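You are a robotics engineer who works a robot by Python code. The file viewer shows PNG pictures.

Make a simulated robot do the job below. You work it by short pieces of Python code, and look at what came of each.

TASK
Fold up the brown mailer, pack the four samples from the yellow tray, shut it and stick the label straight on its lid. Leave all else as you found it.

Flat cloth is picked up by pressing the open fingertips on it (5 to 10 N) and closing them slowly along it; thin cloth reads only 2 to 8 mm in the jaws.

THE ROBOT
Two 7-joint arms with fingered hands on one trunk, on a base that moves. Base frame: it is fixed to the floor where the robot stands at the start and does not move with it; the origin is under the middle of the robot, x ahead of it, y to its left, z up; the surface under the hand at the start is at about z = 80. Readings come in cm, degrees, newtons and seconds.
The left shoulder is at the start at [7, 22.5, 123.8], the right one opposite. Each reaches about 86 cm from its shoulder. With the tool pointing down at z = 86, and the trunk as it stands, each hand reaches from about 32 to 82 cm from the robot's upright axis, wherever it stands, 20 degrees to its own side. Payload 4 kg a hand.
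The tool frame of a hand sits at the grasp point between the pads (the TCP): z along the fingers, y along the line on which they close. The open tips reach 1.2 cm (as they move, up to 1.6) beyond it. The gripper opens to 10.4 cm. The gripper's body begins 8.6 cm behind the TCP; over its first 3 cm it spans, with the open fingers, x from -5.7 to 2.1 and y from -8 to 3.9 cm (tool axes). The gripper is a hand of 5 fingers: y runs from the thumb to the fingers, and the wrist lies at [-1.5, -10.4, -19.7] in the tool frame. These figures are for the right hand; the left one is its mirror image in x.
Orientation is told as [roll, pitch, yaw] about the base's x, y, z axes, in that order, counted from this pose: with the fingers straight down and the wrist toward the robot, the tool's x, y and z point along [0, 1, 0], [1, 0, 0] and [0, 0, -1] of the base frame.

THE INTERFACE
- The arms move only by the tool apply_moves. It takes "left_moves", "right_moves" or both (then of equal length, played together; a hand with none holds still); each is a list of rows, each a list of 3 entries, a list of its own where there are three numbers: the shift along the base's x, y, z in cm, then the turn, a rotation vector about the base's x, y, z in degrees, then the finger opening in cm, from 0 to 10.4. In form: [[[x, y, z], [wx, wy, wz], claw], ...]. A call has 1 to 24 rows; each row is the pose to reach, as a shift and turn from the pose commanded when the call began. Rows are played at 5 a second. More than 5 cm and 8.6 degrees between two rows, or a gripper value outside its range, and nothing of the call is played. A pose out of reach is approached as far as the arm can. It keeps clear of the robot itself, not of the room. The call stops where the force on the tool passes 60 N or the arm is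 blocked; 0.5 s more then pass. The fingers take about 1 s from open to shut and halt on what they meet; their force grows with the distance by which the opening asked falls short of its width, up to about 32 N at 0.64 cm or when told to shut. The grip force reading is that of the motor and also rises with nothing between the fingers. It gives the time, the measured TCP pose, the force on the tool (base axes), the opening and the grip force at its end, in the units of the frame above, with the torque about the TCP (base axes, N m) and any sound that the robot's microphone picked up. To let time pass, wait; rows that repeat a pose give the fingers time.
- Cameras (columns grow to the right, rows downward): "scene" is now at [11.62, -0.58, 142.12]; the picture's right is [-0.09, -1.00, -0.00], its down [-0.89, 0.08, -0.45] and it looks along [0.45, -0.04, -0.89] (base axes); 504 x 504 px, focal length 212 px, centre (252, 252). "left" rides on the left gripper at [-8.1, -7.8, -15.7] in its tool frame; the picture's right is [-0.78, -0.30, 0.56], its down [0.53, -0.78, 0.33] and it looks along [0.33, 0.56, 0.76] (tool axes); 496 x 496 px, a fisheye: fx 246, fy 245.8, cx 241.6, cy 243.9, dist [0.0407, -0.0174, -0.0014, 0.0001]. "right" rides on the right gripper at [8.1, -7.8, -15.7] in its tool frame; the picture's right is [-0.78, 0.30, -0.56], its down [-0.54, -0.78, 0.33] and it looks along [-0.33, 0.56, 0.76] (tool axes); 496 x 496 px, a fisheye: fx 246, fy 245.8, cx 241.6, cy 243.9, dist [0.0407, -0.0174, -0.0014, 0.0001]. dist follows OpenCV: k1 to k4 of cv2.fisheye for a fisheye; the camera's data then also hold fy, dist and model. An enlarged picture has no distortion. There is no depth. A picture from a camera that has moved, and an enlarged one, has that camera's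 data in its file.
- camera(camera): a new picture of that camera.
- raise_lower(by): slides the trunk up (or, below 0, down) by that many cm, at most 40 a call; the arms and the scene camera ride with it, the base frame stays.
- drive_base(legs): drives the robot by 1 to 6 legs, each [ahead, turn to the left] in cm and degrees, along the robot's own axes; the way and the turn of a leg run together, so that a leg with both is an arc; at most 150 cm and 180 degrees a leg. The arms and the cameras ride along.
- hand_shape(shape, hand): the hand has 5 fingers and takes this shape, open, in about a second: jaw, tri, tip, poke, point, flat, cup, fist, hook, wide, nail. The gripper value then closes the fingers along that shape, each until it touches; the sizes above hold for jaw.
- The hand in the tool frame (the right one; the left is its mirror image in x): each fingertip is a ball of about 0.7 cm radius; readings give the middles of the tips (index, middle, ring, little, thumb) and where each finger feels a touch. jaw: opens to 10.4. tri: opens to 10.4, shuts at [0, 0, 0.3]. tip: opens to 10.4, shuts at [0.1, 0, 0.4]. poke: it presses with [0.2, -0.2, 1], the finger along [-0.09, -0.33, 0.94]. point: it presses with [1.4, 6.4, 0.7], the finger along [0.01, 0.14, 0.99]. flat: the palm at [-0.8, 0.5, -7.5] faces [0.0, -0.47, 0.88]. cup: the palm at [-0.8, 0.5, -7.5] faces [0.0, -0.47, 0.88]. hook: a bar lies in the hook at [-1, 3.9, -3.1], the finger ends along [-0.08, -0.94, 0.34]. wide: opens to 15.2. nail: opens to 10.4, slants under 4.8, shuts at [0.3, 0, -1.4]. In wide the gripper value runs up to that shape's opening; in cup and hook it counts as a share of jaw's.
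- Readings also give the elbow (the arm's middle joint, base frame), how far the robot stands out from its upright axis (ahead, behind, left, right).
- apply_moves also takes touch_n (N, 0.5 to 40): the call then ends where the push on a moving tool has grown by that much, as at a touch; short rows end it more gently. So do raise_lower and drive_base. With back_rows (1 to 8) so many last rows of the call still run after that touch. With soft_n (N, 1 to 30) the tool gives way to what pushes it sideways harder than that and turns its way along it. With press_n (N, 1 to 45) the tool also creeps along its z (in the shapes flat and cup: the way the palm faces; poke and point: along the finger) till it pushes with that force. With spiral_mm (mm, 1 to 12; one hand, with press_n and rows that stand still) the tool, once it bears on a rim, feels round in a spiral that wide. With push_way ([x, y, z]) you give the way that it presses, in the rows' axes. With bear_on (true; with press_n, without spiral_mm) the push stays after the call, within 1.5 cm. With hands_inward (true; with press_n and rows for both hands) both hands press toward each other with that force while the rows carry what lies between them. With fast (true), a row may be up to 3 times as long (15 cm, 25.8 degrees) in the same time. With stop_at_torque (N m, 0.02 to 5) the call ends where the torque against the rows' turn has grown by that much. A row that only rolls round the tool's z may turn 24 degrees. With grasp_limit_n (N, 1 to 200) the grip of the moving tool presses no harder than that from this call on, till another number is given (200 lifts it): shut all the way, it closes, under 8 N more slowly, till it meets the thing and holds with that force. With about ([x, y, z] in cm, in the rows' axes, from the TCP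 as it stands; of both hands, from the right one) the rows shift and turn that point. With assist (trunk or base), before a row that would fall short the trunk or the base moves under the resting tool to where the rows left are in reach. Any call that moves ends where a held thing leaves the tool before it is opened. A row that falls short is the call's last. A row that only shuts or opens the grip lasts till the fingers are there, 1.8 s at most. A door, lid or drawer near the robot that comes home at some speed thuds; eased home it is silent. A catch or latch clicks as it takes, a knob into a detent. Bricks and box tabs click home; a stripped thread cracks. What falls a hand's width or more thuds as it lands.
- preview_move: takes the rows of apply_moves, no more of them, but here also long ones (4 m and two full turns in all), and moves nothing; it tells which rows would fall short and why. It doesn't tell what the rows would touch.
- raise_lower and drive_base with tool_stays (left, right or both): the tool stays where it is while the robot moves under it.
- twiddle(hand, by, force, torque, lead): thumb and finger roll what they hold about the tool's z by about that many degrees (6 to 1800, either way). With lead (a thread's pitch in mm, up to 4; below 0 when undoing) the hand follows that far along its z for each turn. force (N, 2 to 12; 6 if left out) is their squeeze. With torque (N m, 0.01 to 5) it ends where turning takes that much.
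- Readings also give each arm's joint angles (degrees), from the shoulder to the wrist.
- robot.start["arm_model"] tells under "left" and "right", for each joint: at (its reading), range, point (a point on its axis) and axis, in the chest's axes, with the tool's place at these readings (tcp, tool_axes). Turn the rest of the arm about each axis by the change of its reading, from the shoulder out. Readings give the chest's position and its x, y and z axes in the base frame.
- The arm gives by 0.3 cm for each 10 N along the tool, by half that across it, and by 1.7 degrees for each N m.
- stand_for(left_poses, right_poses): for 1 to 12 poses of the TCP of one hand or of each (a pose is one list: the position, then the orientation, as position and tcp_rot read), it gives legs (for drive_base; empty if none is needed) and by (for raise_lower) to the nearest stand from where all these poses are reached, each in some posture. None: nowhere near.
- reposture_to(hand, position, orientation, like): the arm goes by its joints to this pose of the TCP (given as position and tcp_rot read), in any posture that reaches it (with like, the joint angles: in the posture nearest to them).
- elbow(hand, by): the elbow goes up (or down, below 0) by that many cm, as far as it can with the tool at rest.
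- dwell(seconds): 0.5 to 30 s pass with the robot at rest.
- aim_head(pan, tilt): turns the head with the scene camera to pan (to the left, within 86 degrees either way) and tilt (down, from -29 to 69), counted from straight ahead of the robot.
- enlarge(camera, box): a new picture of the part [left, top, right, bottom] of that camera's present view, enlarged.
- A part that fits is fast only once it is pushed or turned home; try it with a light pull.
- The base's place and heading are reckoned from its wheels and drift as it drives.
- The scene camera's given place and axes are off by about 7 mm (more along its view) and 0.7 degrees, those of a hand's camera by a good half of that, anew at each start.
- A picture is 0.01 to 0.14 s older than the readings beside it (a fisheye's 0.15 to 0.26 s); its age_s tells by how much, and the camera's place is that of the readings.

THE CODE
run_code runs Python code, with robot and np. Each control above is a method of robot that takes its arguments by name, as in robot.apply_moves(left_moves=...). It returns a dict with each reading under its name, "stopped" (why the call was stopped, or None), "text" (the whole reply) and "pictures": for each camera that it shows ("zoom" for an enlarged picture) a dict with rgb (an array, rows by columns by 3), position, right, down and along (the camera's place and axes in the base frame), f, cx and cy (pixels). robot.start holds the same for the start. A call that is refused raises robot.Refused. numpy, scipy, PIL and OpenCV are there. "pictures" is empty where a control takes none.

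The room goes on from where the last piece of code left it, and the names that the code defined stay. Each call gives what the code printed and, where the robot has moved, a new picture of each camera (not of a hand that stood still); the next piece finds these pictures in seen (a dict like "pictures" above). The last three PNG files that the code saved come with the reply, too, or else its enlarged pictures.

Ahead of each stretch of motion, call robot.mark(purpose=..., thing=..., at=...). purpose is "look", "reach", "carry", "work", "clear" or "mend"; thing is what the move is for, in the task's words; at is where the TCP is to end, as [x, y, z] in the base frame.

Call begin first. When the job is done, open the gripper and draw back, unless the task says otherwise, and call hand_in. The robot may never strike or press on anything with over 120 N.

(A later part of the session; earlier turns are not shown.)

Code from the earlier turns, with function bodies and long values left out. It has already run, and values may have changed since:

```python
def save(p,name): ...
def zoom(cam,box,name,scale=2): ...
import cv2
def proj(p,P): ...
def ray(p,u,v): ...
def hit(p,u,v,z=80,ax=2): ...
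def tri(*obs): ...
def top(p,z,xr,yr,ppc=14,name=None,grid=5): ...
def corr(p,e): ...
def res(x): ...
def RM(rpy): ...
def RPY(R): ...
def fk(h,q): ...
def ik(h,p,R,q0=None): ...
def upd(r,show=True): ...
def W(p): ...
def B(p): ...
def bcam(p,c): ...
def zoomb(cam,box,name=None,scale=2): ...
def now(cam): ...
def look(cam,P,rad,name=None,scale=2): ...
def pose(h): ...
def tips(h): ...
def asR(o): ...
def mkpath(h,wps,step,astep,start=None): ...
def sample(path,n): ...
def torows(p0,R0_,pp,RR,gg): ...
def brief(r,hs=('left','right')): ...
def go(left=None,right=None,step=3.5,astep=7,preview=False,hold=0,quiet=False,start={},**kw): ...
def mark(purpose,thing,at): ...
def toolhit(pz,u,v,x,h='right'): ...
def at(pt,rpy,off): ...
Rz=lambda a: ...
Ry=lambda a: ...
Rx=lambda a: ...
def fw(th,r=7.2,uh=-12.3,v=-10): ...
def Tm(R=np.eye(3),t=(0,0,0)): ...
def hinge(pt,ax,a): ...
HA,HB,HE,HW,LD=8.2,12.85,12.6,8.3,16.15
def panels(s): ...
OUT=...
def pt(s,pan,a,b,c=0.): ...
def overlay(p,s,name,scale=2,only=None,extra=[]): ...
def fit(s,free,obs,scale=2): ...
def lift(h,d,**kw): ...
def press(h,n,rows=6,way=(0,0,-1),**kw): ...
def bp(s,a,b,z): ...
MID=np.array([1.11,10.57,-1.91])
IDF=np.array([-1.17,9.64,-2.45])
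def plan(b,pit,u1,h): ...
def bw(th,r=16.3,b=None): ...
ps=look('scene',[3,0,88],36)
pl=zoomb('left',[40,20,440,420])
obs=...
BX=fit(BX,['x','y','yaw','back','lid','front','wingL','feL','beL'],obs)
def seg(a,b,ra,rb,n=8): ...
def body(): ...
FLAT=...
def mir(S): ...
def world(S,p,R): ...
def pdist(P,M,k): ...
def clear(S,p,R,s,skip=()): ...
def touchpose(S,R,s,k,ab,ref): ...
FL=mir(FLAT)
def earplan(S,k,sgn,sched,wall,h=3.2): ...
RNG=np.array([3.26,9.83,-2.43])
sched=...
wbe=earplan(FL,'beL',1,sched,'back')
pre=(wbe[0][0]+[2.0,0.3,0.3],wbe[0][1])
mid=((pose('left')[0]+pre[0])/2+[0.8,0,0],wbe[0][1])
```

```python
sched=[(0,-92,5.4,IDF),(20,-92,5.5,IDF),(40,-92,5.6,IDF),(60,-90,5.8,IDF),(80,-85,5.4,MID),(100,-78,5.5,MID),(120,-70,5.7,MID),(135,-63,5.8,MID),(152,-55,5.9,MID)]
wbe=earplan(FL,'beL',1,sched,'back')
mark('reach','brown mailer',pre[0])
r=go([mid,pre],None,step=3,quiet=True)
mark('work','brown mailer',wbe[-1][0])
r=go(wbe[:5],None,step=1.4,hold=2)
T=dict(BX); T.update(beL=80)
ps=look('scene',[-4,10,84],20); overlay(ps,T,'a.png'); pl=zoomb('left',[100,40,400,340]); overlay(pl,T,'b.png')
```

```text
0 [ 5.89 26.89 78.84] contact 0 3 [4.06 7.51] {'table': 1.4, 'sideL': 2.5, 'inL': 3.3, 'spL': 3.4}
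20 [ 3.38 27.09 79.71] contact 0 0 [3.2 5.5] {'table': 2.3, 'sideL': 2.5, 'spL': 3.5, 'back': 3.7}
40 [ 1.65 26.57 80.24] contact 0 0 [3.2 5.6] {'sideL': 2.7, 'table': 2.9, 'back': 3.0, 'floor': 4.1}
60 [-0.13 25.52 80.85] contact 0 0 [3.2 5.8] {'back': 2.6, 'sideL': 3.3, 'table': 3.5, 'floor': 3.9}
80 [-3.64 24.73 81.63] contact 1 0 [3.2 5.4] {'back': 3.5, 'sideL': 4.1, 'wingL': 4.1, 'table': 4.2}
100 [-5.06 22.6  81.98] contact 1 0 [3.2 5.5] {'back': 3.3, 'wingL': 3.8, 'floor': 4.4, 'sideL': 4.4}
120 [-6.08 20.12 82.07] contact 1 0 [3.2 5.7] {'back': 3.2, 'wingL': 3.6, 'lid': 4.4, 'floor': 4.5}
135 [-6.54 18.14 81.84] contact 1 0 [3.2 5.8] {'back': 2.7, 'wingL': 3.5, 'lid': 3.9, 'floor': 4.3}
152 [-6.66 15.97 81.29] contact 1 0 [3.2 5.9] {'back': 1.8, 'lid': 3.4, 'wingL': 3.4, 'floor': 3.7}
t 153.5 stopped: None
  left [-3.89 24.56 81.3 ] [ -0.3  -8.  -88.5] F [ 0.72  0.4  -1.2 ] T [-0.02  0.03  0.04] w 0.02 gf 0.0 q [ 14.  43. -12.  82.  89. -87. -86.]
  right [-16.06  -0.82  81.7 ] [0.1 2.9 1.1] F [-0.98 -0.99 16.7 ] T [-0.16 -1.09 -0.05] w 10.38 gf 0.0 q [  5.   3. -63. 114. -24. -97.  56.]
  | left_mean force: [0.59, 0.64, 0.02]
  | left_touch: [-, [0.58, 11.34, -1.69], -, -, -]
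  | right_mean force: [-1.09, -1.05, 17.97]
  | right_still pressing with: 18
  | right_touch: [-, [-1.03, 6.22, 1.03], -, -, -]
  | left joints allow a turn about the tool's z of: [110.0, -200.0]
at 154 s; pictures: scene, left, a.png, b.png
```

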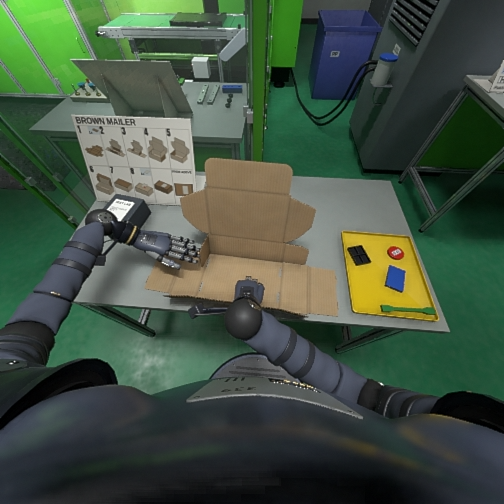

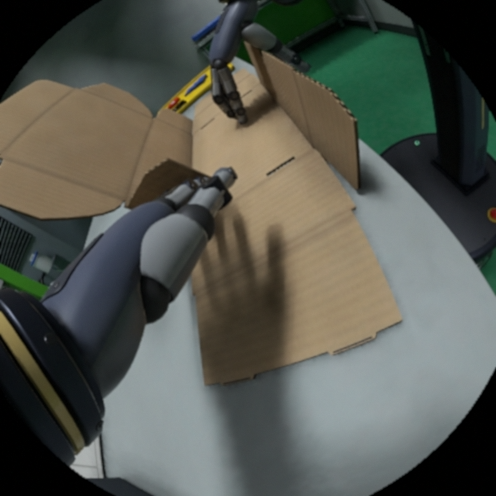

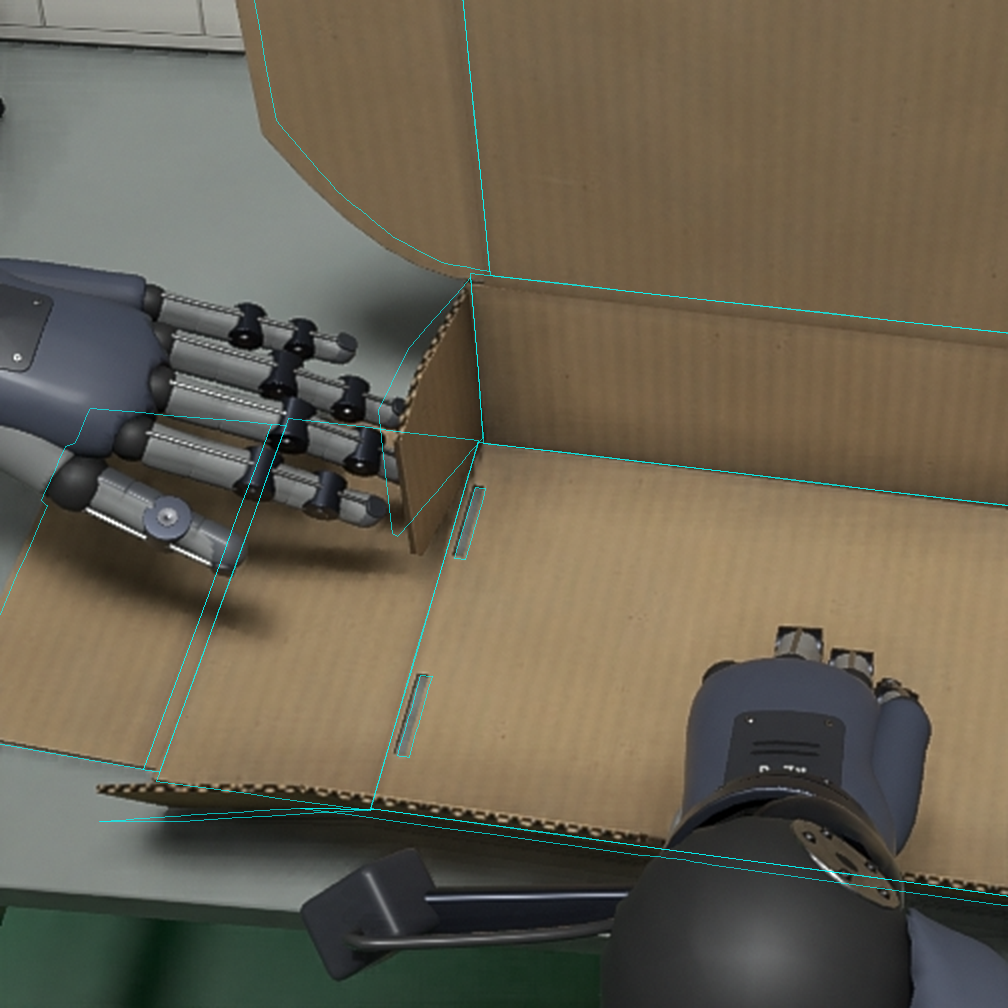

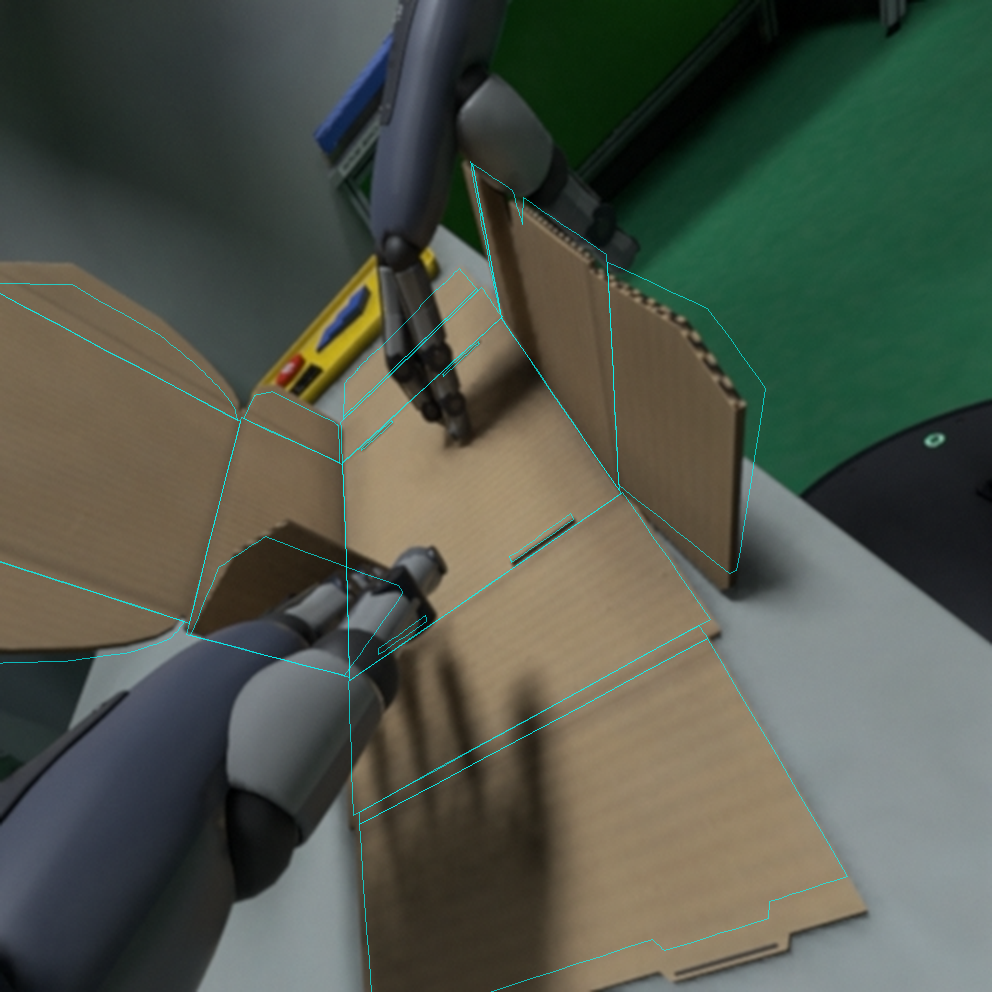

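```python
import inspect
s=dict(BX); s['beL']=85
p=now('scene'); overlay(p,s,'a.png')
look('scene',[-3,10,84],20,'b.png')
p=now('left'); overlay(p,s,'c.png')
print(OUT)
```

```text
{'floor': [(-8.2, -12.85), (-8.2, 12.85), (8.2, 12.85), (8.2, -12.85)], 'front': [(-8.2, -12.6), (-16.5, -12.6), (-16.5, -1.1), (-15.4, 0), (-16.5, 1.1), (-16.5, 12.6), (-8.2, 12.6)], 'back': [(8.2, -12.6), (16.5, -12.6), (16.5, 12.6), (8.2, 12.6)], 'lid': [(16.5, -11.8), (32.65, -11.8), (32.65, 11.8), (16.5, 11.8)], 'tuck': [(32.65, -11.4), (38.7, -11.2), (39.8, -10.5), (40.2, -9.4), (40.2, 9.4), (39.8, 10.5), (38.7, 11.2), (32.65, 11.4)], 'feL': [(-8.5, 12.6), (-8.5, 19.9), (-8.87, 20.22), (-14.68, 20.22), (-15.95, 17.75), (-16.3, 12.6)], 'beL': [(8.5, 12.6), (8.5, 19.9), (8.87, 20.22), (14.68, 20.22), (15.95, 17.75), (16.3, 12.6)], 'wingL': [(16.7, 11.8), (17.1, 13.6), (18.3, 15.4), (20.4, 17.3), (23.4, 19.1), (29.25, 19.1), (32.2, 11.8)], 'sideL': [(-8.28, 12.85), (-8.28, 21.25), (8.28, 21.25), (8.28, 12.85)], 'spL': [(-7.9, 21.25), (-7.9, 21.9), (7.9, 21.9), (7.9, 21.25)], 'inL': [(-7.9, 21.9), (-7.6, 29.95), (-5.8, 29.95), (-5.6, 30.3), (-2.9, 30.3), (-2.7, 29.95), (2.7, 29.95), (2.9, 30.3), (5.6, 30.3), (5.8, 29.95), (7.6, 29.95), (7.9, 21.9)], 'feR': [(-8.5, -12.6), (-8.5, -19.9), (-8.87, -20.22), (-14.68, -20.22), (-15.95, -17.75), (-16.3, -12.6)], 'beR': [(8.5, -12.6), (8.5, -19.9), (8.87, -20.22), (14.68, -20.22), (15.95, -17.75), (16.3, -12.6)], 'wingR': [(16.7, -11.8), (17.1, -13.6), (18.3, -15.4), (20.4, -17.3), (23.4, -19.1), (29.25, -19.1), (32.2, -11.8)], 'sideR': [(-8.28, -12.85), (-8.28, -21.25), (8.28, -21.25), (8.28, -12.85)], 'spR': [(-7.9, -21.25), (-7.9, -21.9), (7.9, -21.9), (7.9, -21.25)], 'inR': [(-7.9, -21.9), (-7.6, -29.95), (-5.8, -29.95), (-5.6, -30.3), (-2.9, -30.3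), (-2.7, -29.95), (2.7, -29.95), (2.9, -30.3), (5.6, -30.3), (5.8, -29.95), (7.6, -29.95), (7.9, -21.9)]}
at 154 s; pictures: a.png, b.png, c.png
```

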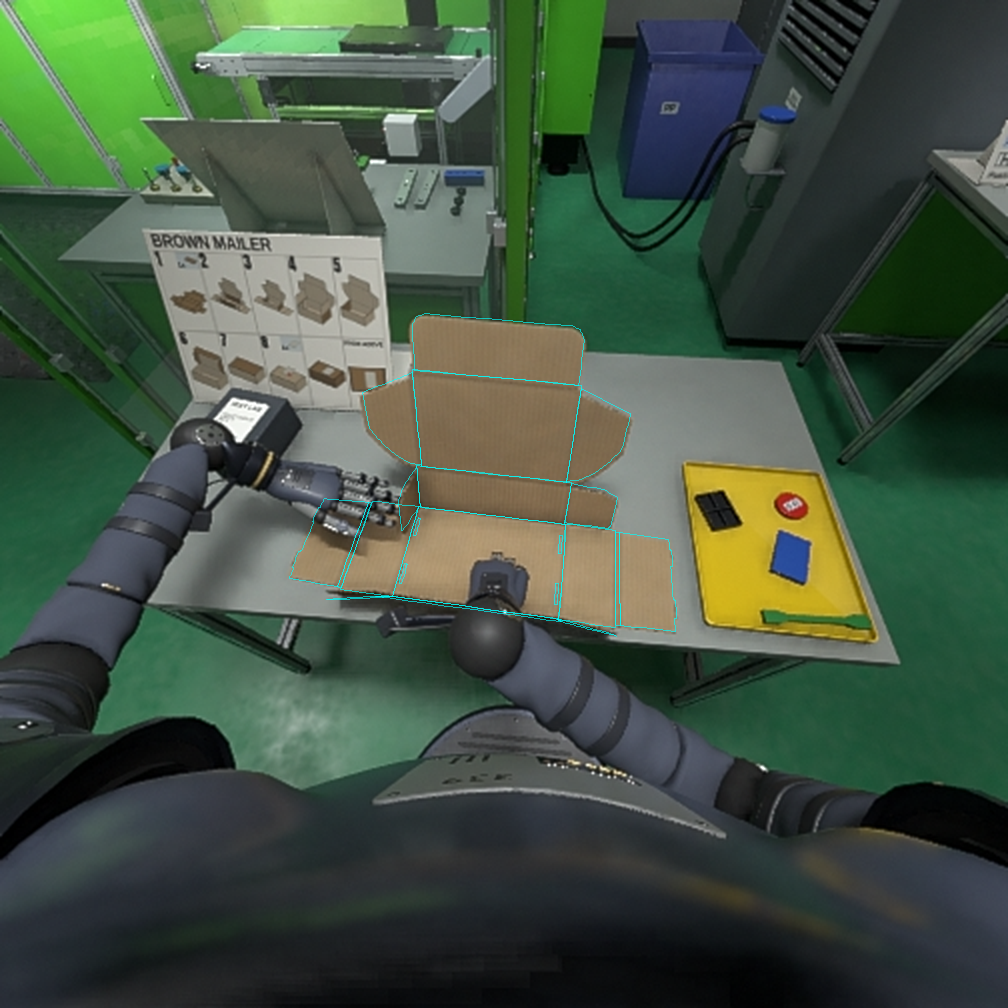

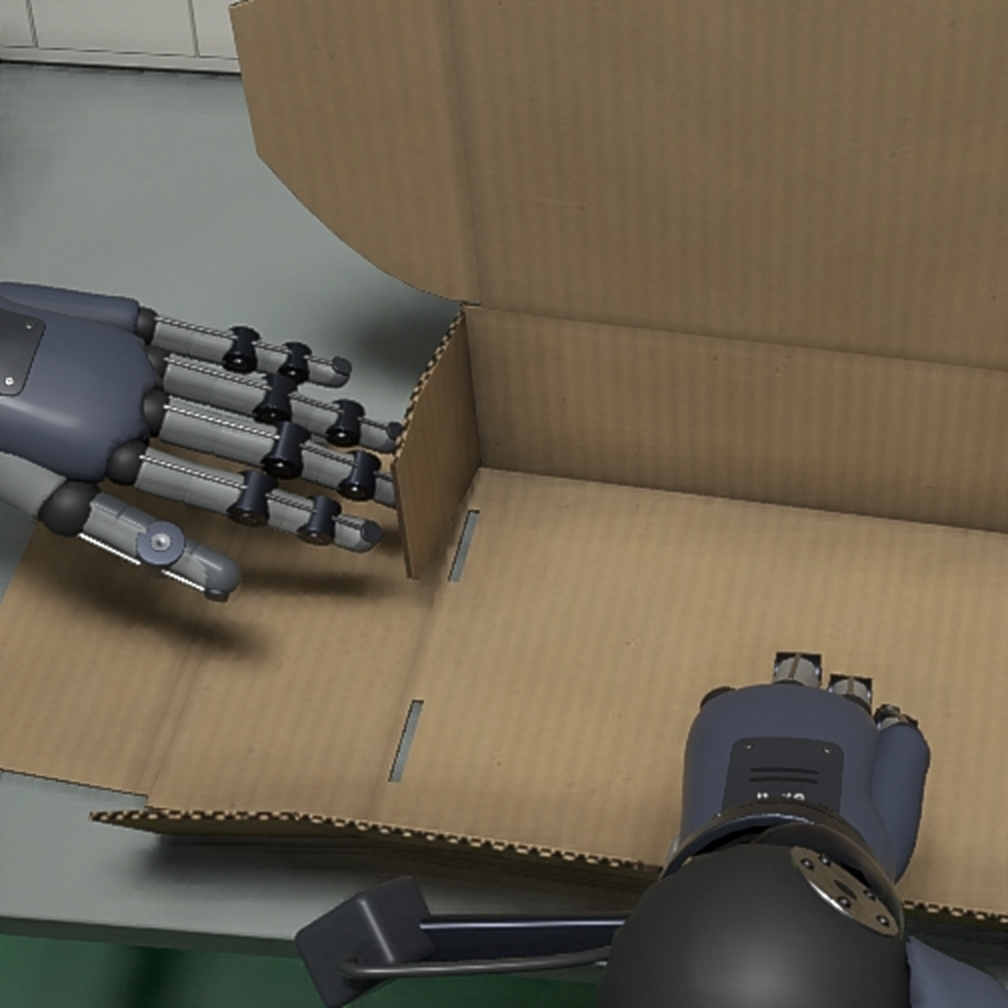

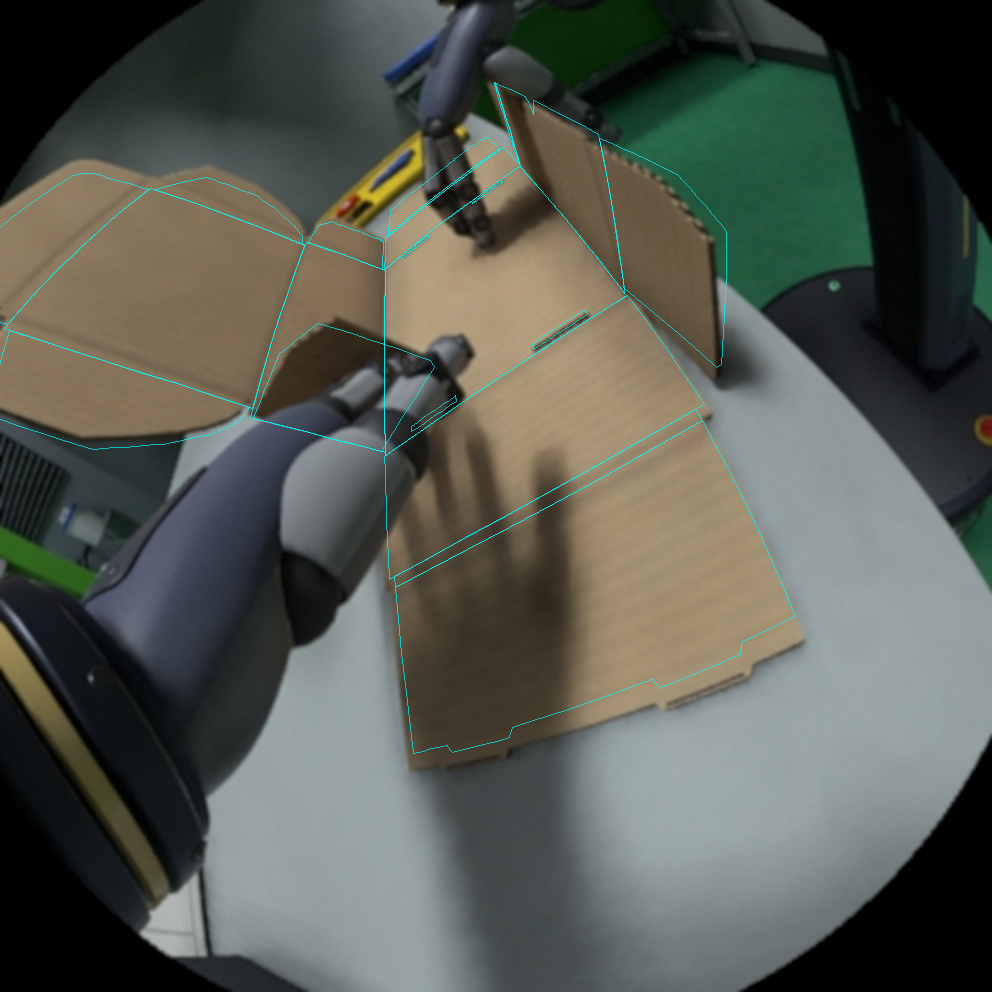

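```python
mark('work','back left ear of the mailer',wbe[-1][0])
r=go(wbe[5:],None,step=1.4,hold=5)
s=dict(BX); s['beL']=150
p=look('scene',[-3,10,84],20); overlay(p,s,'b.png')
```

```text
t 156.5 stopped: None
  left [-6.52 16.12 81.58] [ -0.1  -8.3 -58.9] F [-0.19 -0.46  0.6 ] T [-0.03  0.02 -0.02] w 0.02 gf 0.0 q [ -5.  38.  -7. 110.  69. -63. -48.]
  right [-16.04  -0.8   81.69] [0.1 2.8 1.2] F [-0.73 -1.54 17.5 ] T [-0.17 -1.1  -0.04] w 10.36 gf 0.0 q [  5.   3. -63. 114. -24. -97.  56.]
  | left_mean force: [-0.31, 0.54, 0.33]
  | left_touch: [-, [1.54, 11.53, -1.94], -, -, -]
  | right_mean force: [-0.86, -0.72, 17.96]
  | right_still pressing with: 18
  | right_touch: [-, [-0.91, 6.23, 1.1], -, -, -]
  | left joints allow a turn about the tool's z of: [170.0, -90.0]
at 157 s; pictures: scene, left, b.png
```

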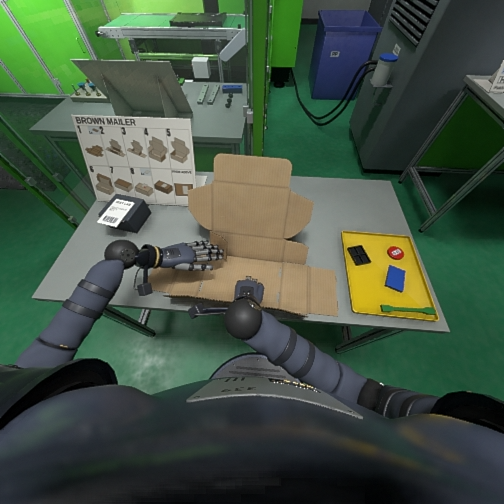

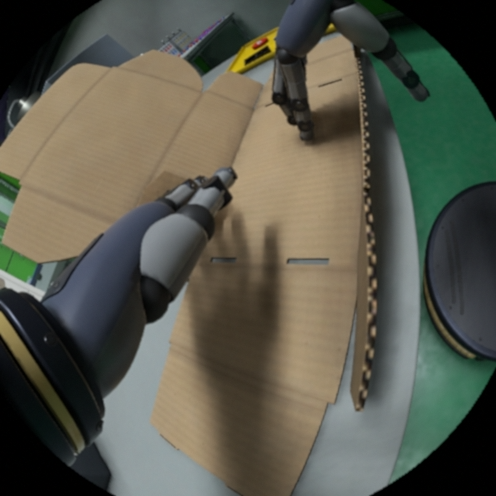

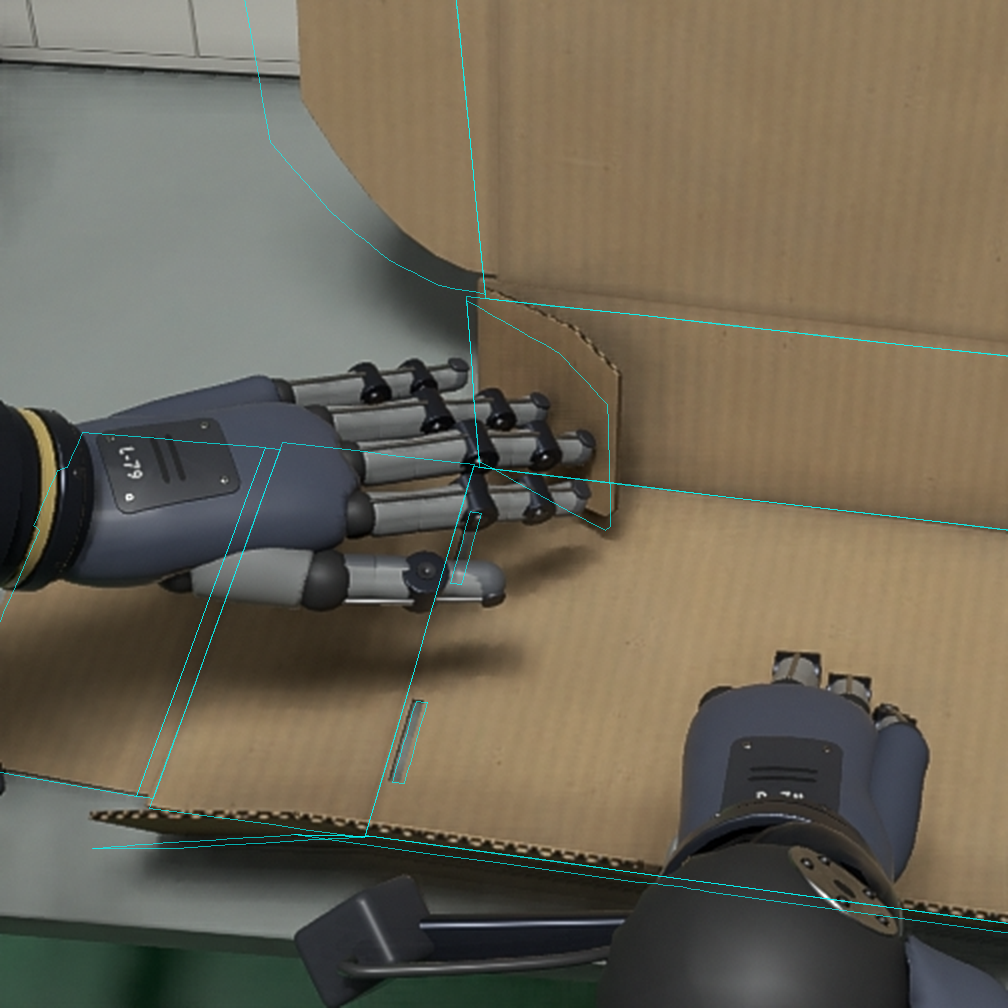

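```python
pS=look('scene',[-17,16,86],9,'a.png')
pL=look('left',pt(BX,'feL',-12,17),7,'b.png')
print(MID,IDF,RNG, tips('left'))
```

```text
[ 1.11 10.57 -1.91] [-1.17  9.64 -2.45] [ 3.26  9.83 -2.43] [[-2.78  7.7  85.37]
 [-0.25  7.85 85.09]
 [ 1.12  9.78 85.4 ]
 [ 1.81 12.99 86.42]
 [-7.4   9.94 87.02]]
at 157 s; pictures: a.png, b.png
```

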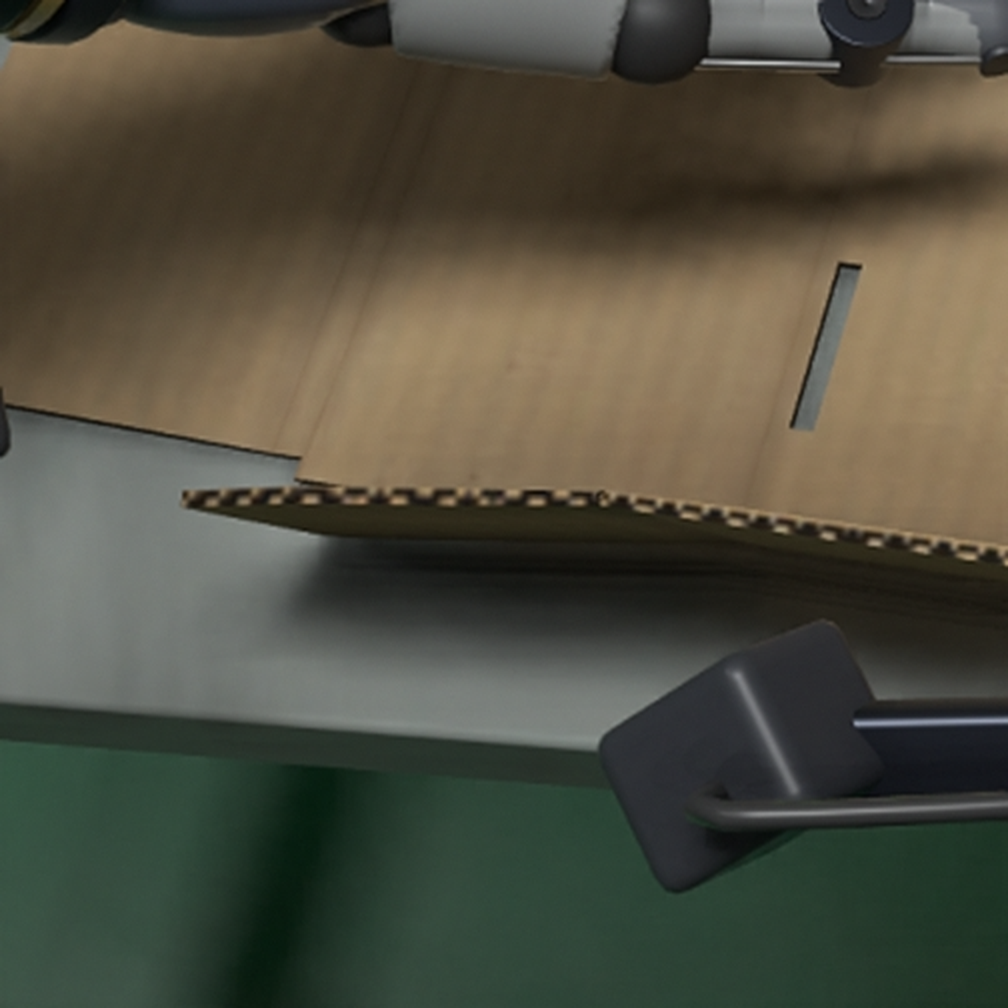

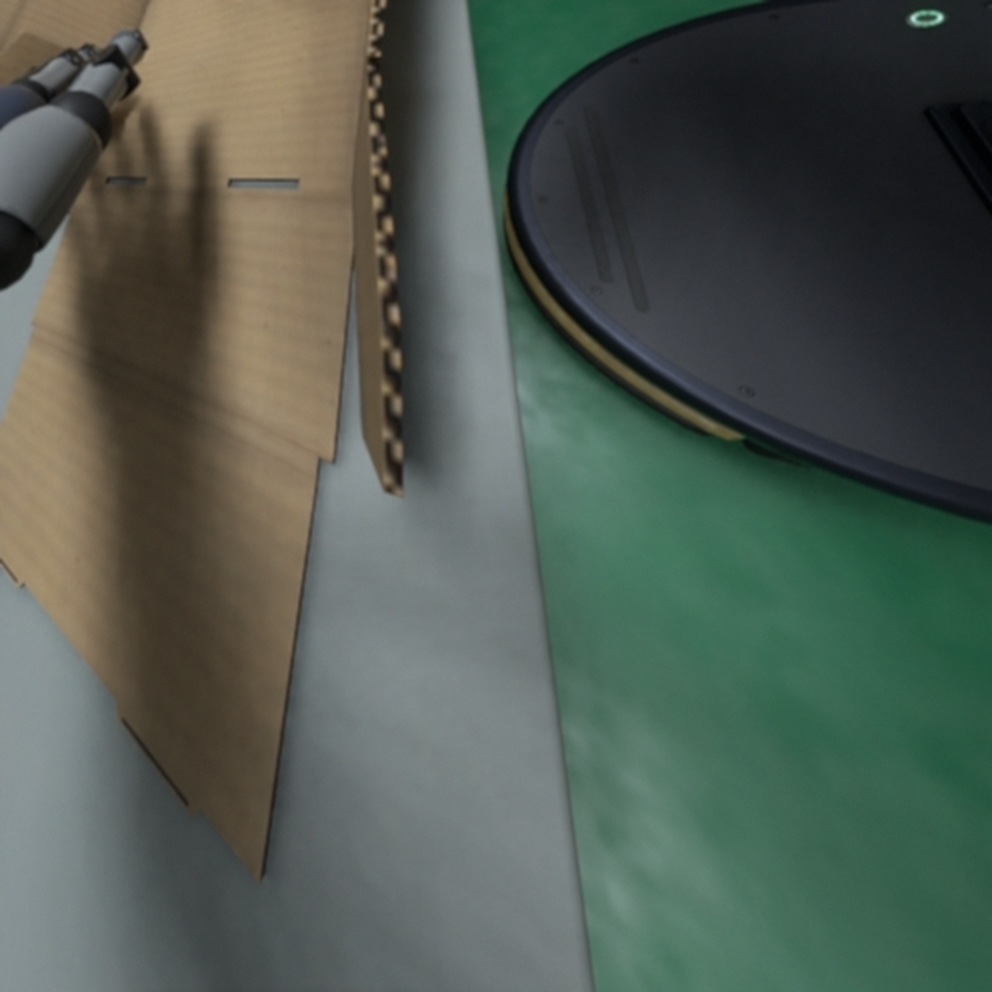

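```python
obs=[(pS,'feL',-14.68,20.22,184,498),(pS,'feL',-8.7,20.1,325,536),(pL,'feL',-14.68,20.22,394,493),(pL,'feL',-8.87,20.22,364,440),(pS,'sideL',-8.28,21.25,298,480),(pL,'sideL',-8.28,21.25,335,462),(pS,'floor',-2.63,11.96,862,266),(pS,'floor',-6.01,12.42,790,428)]
s=fit(BX,['front','feL','x','y'],obs)
overlay(pS,s,'a.png'); overlay(pL,s,'b.png')
BX.update(front=s['front'],feL=s['feL'])
sched=[(-5,-78,5.5,RNG),(20,-78,5.5,RNG),(45,-80,5.5,RNG),(65,-82,5.5,MID),(90,-88,5.5,MID),(110,-94,5.5,MID),(130,-100,5.5,MID),(142,-105,5.5,IDF),(152,-110,5.5,IDF)]
wfe=earplan(FL,'feL',-1,sched,'front',h=3.6)
```

```text
{'front': 74.23, 'feL': -6.78, 'x': -7.72, 'y': 1.0} res cm [0.36 0.13 0.37 0.42 0.4  0.3  0.36 0.35]
-5 [-23.49  27.88  78.91] contact 3 0 [-4.14  8.12] {'table': 1.5, 'sideL': 3.5, 'spL': 3.8, 'inL': 3.9}
20 [-18.77  27.8   80.04] contact 2 0 [-3.6  5.5] {'table': 2.6, 'sideL': 2.7, 'front': 3.5, 'spL': 3.8}
45 [-16.49  26.86  80.42] contact 2 0 [-3.6  5.5] {'front': 2.7, 'sideL': 2.8, 'table': 3.0, 'floor': 4.0}
65 [-13.06  26.51  81.22] contact 1 0 [-3.6  5.5] {'front': 3.6, 'sideL': 3.7, 'table': 3.8, 'floor': 4.5}
90 [-11.61  24.38  81.7 ] contact 1 0 [-3.6  5.5] {'front': 3.0, 'sideL': 4.1, 'floor': 4.2, 'table': 4.3}
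110 [-10.97  22.5   81.91] contact 1 0 [-3.6  5.5] {'front': 2.7, 'floor': 4.3, 'sideL': 4.5, 'table': 4.5}
130 [-10.86  20.75  81.85] contact 0 0 [-4.74  3.25] {'front': 2.2, 'floor': 4.3, 'table': 4.5, 'sideL': 4.9}
142 [-9.01 17.99 81.22] contact 0 0 [-3.6  5.5] {'front': 2.5, 'floor': 3.7, 'table': 3.8, 'sideL': 5.2}
152 [-9.07 17.01 80.96] contact 0 0 [-3.6  5.5] {'front': 2.1, 'floor': 3.4, 'table': 3.6, 'sideL': 5.3}
at 157 s; pictures: a.png, b.png
```

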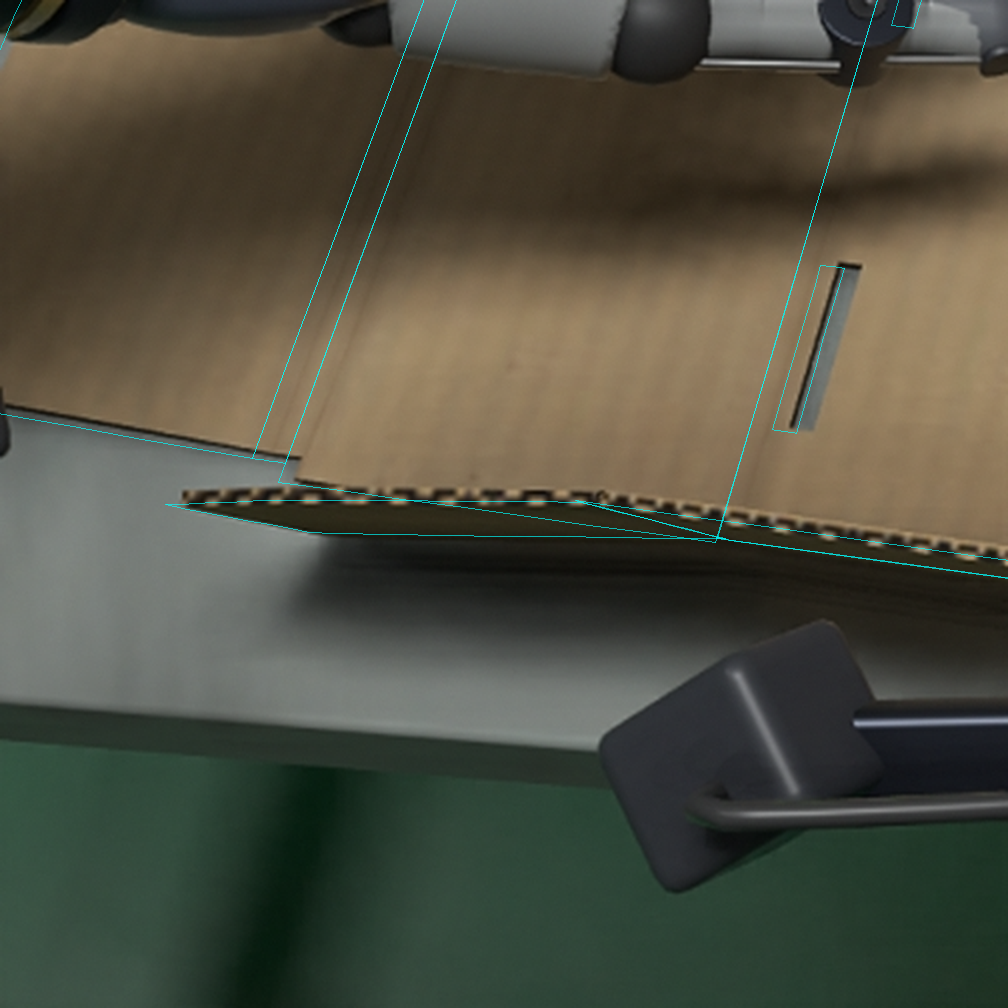

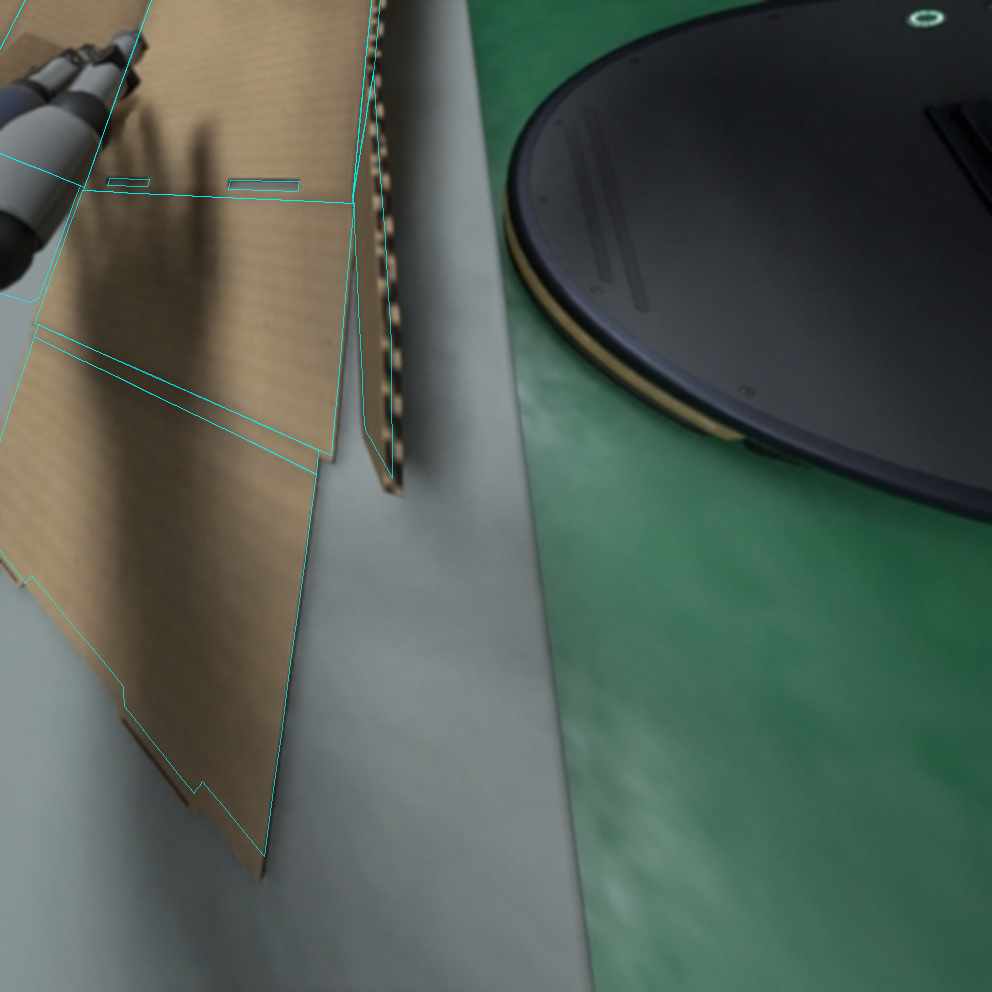

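```python
s=dict(BX); s['beL']=75
for p_,o in wfe: print(clear(FL,p_,o,s,skip=('feL',)))
wret=[(wbe[7][0]+[-0.3,0.3,0],wbe[7][1],None,2.0),(wbe[5][0]+[-0.5,0.6,0],[0,-8,-76],None,2.5),((-6.5,29,81.3),[0,-8,-80]),((-11,34,80.6),[0,-8,-81.5]),((-21,34.5,80),[0,-8,-81.5]),((-24.5,31,79.7),[0,-8,-81.5]),((-24.3,28,79.6),[0,-8,-81.5],None,2.5)]
def chk(h,S,wps,s,skip=(),step=1.0,astep=3,start=None):
    pa=mkpath(h,wps,step,astep,start); n=int(np.ceil(pa[0][-1]))*2; pp,RR,gg=sample(pa,n); best={}
    for i,(p_,R_) in enumerate(zip(pp,RR)):
        for k,v in clear(S,p_,R_,s,skip).items():
            if v<best.get(k,(99,))[0]: best[k]=(v,p_.round(1).tolist())
    print(sorted(best.items(),key=lambda x:x[1][0])[:5])
chk('left',FL,wret,s,skip=('beL',))
wfe2=[(wfe[0][0]+[0.8,0,0.7],wfe[0][1])]+wfe[1:6]+[(wfe[6][0]+[0.6,-0.6,-0.2],wfe[6][1])]+wfe[7:]
go(wret+wfe2,None,preview=True)
```

```text
{'table': 1.5, 'sideL': 3.5, 'spL': 3.8, 'inL': 3.9}
{'table': 2.6, 'sideL': 2.7, 'front': 3.4, 'spL': 3.8}
{'sideL': 2.8, 'front': 2.9, 'table': 3.0, 'floor': 4.0}
{'sideL': 3.7, 'front': 3.8, 'table': 3.8, 'beL': 4.0}
{'beL': 2.4, 'front': 3.0, 'sideL': 4.1, 'floor': 4.2}
{'beL': 1.7, 'front': 2.4, 'floor': 4.3, 'sideL': 4.5}
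{'front': 1.7, 'beL': 2.4, 'floor': 4.3, 'table': 4.5}
{'beL': 0.9, 'front': 1.8, 'floor': 3.7, 'table': 3.8}
{'beL': 0.7, 'front': 1.3, 'floor': 3.4, 'table': 3.6}
[('feL', (0.4, [-24.3, 28.0, 79.6])), ('back', (1.5, [-6.7, 16.5, 81.6])), ('table', (2.2, [-24.3, 28.0, 79.6])), ('wingL', (2.6, [-6.7, 16.5, 81.6])), ('lid', (2.7, [-6.7, 16.5, 81.6]))]
20 rows; every row is in reach
left fingertips at the last pose, as now bent (base frame): [[31.7, 7.0, 84.5], [32.8, 4.6, 84.3], [35.1, 4.0, 84.5], [38.3, 4.4, 85.7], [32.1, 12.1, 86.3]]
at 157 s; pictures: scene
```

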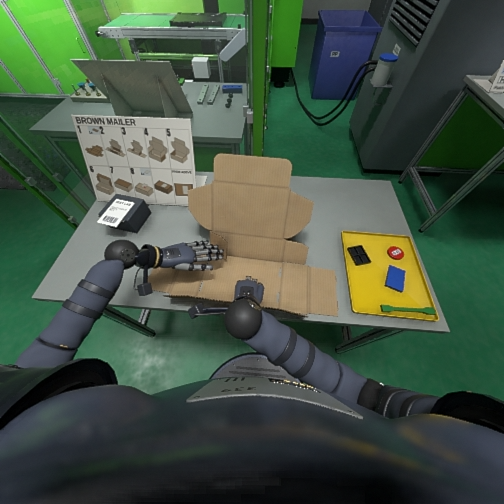

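```python
upd(robot.dwell(seconds=3),False)
wret[-1]=((-24.6,28,79.6),[0,-8,-81.5],None,2.5)
mark('reach','front left ear of the mailer',wret[-1][0])
r=go(wret,None)
s=dict(BX); s['beL']=75
p=look('scene',[-8,14,84],18); overlay(p,s,'b.png')
```

```text
t 163.4 stopped: None
  left [-24.66  27.82  79.31] [  0.1  -7.8 -81.5] F [-0.27  0.24 -0.9 ] T [-0.   -0.03  0.  ] w 0.02 gf 0.1 q [-41.  46.  21. 110.  95. -74. -92.]
  right [-16.11  -0.71  81.79] [0.1 2.8 1.2] F [ 0.58  0.15 17.9 ] T [-0.15 -1.12 -0.04] w 10.35 gf 0.1 q [  5.   3. -63. 114. -24. -97.  56.]
  | right_still pressing with: 18
  | right_touch: [-, [-1.0, 6.23, 1.18], -, -, -]
  | left joints allow a turn about the tool's z of: [140.0, -110.0]
at 163 s; pictures: scene, left, b.png
```

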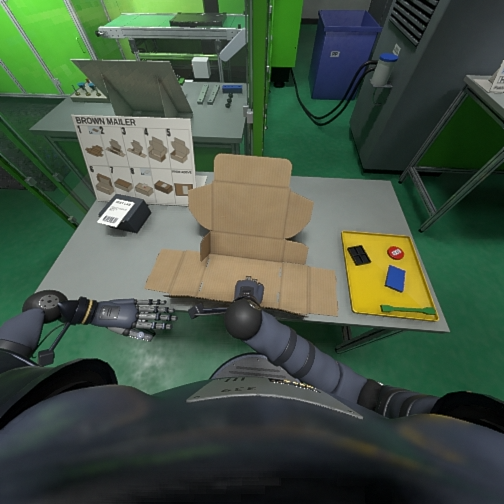

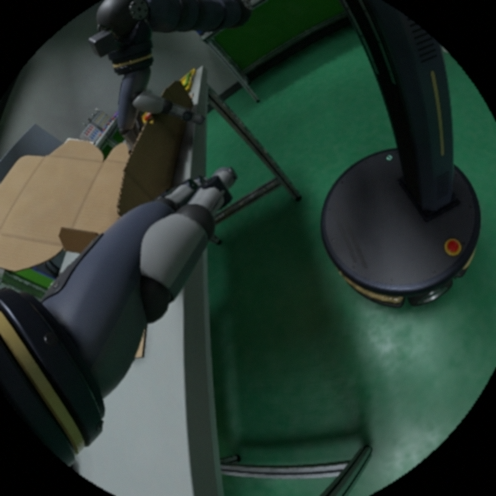

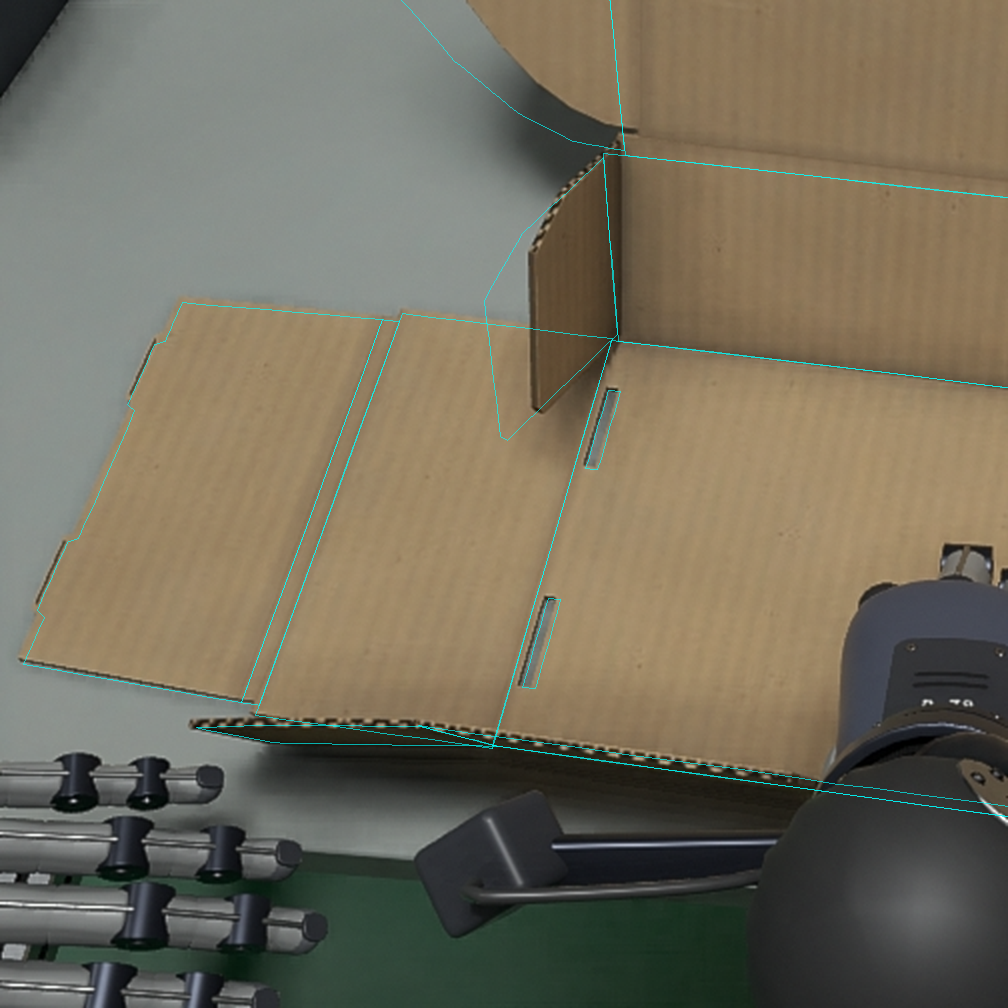

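```python
obs=[(p,'beL',14.68,20.22,531,252),(p,'beL',8.7,20.1,537,412),(p,'back',16.5,12.6,612,143)]
s=fit(s,['back','beL'],obs); BX.update(back=s['back'],beL=s['beL'])
w=[((-22.5,27.0,79.7),[0,-8,-81.5]),((-19.2,27.2,80.1),[0,-8,-81.5])]+wfe2[2:]
for p_,o in w[3:]: print(clear(FL,p_,o,BX,skip=('feL',)))
mark('work','front left ear of the mailer',w[-1][0])
r=go(w[:5],None,step=1.6,quiet=True)
brief(r)
s=dict(BX); s['feL']=90
p=look('scene',[-10,12,84],16); overlay(p,s,'b.png')
```

```text
{'back': 55.8, 'beL': 85.42} res cm [0.08 0.01 0.31]
{'sideL': 3.7, 'front': 3.8, 'table': 3.8, 'floor': 4.5}
{'front': 3.0, 'beL': 3.4, 'sideL': 4.1, 'floor': 4.2}
{'beL': 2.0, 'front': 2.4, 'floor': 4.3, 'sideL': 4.5}
{'beL': 1.9, 'front': 2.3, 'floor': 4.1, 'table': 4.3}
{'beL': 1.3, 'front': 1.8, 'floor': 3.7, 'table': 3.8}
{'front': 1.3, 'beL': 1.5, 'floor': 3.4, 'table': 3.6}
t 165.8 stopped: None
  left [-11.46  24.58  82.05] [ -0.2  -7.9 -91.3] F [-0.01  0.41 -0.3 ] T [-0.01 -0.01 -0.02] w 0.02 gf 0.1 q [ -2.  49.  -5.  97.  94. -84. -86.]
  right [-16.07  -0.74  81.84] [0.2 2.6 1.1] F [-0.97 -1.4  18.8 ] T [-0.22 -1.13 -0.09] w 10.39 gf 0.0 q [  5.   3. -63. 114. -25. -97.  56.]
  | left_touch: [-, [0.72, 11.23, -1.85], -, -, -]
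  | right_still pressing with: 18
  | right_touch: [-, [-1.01, 6.2, 1.27], -, -, -]
  | left joints allow a turn about the tool's z of: [130.0, -180.0]
at 166 s; pictures: scene, left, b.png
```

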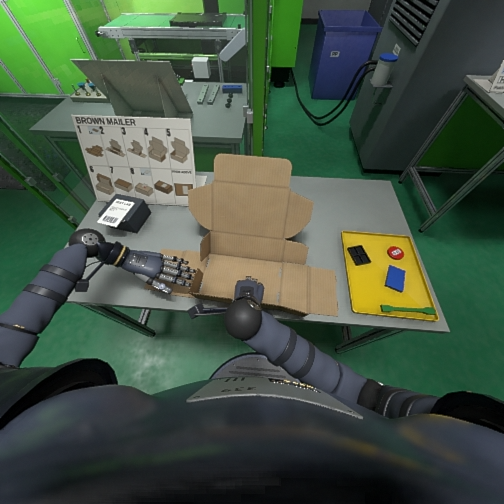

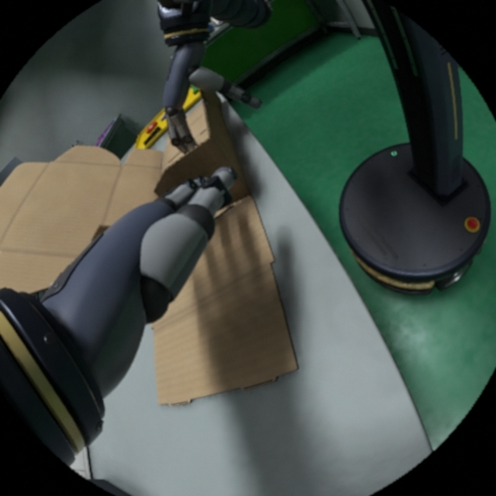

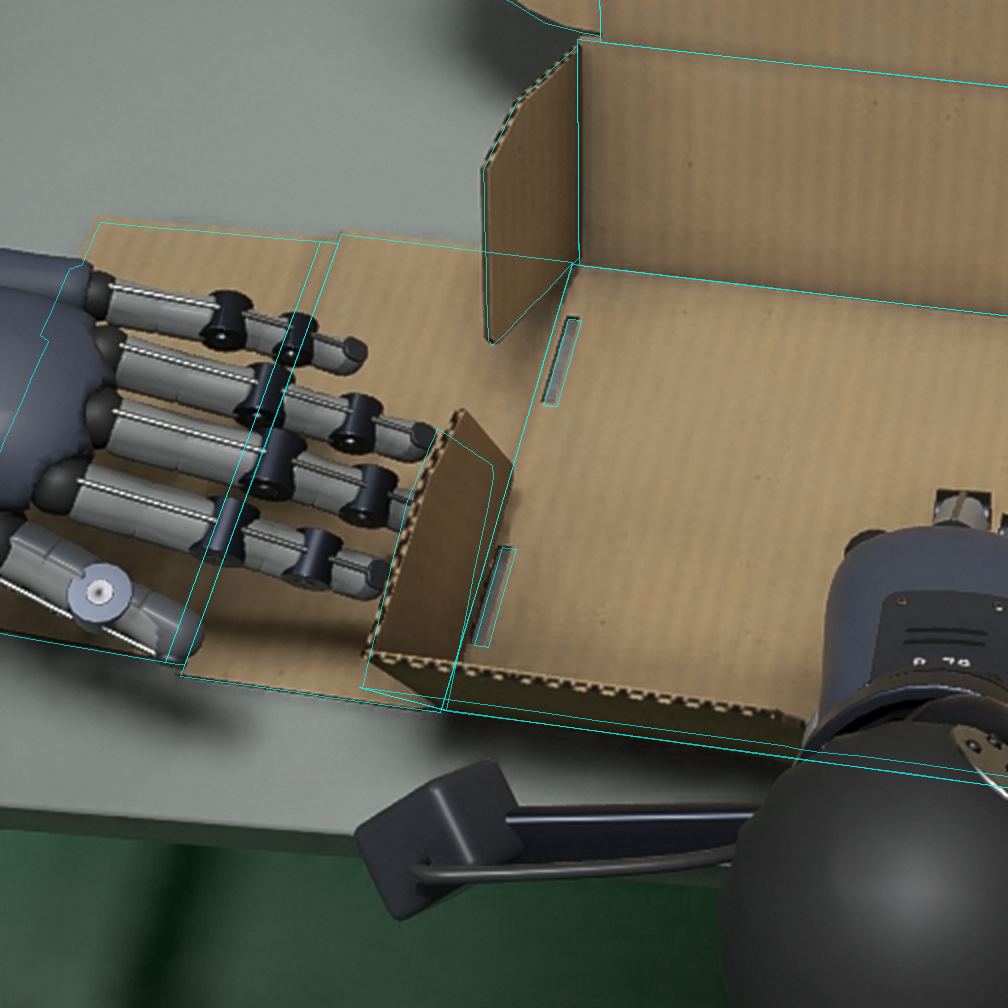

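```python
r=go(w[5:],None,step=1.4,hold=5)
s=dict(BX); s['feL']=150
p=look('scene',[-10,10,84],16); overlay(p,s,'b.png')
```

```text
t 168.4 stopped: None
  left [-9.13 17.17 80.79] [   0.5   -7.7 -113.2] F [ 0.53 -0.06 -0.1 ] T [0.04 0.05 0.06] w 9.6 gf 0.0 q [ 16.  40. -22.  91.  87. -95. -93.]
  right [-16.11  -0.74  81.84] [-0.   2.6  1.2] F [-0.83 -2.71 17.2 ] T [-0.13 -1.13 -0.07] w 10.04 gf 0.1 q [  5.   3. -63. 114. -25. -97.  56.]
  | left_mean force: [0.91, -0.03, -0.12]
  | left_touch: [[-1.59, 10.44, -2.32], -, -, -, -]
  | right_mean force: [-2.16, -0.76, 19.07]
  | right_still pressing with: 18
  | right_touch: [-, [-0.9, 6.23, 1.21], -, -, [0.86, -2.27, -6.23]]
  | left joints allow a turn about the tool's z of: [110.0, -180.0]
at 168 s; pictures: scene, right, left, b.png
```

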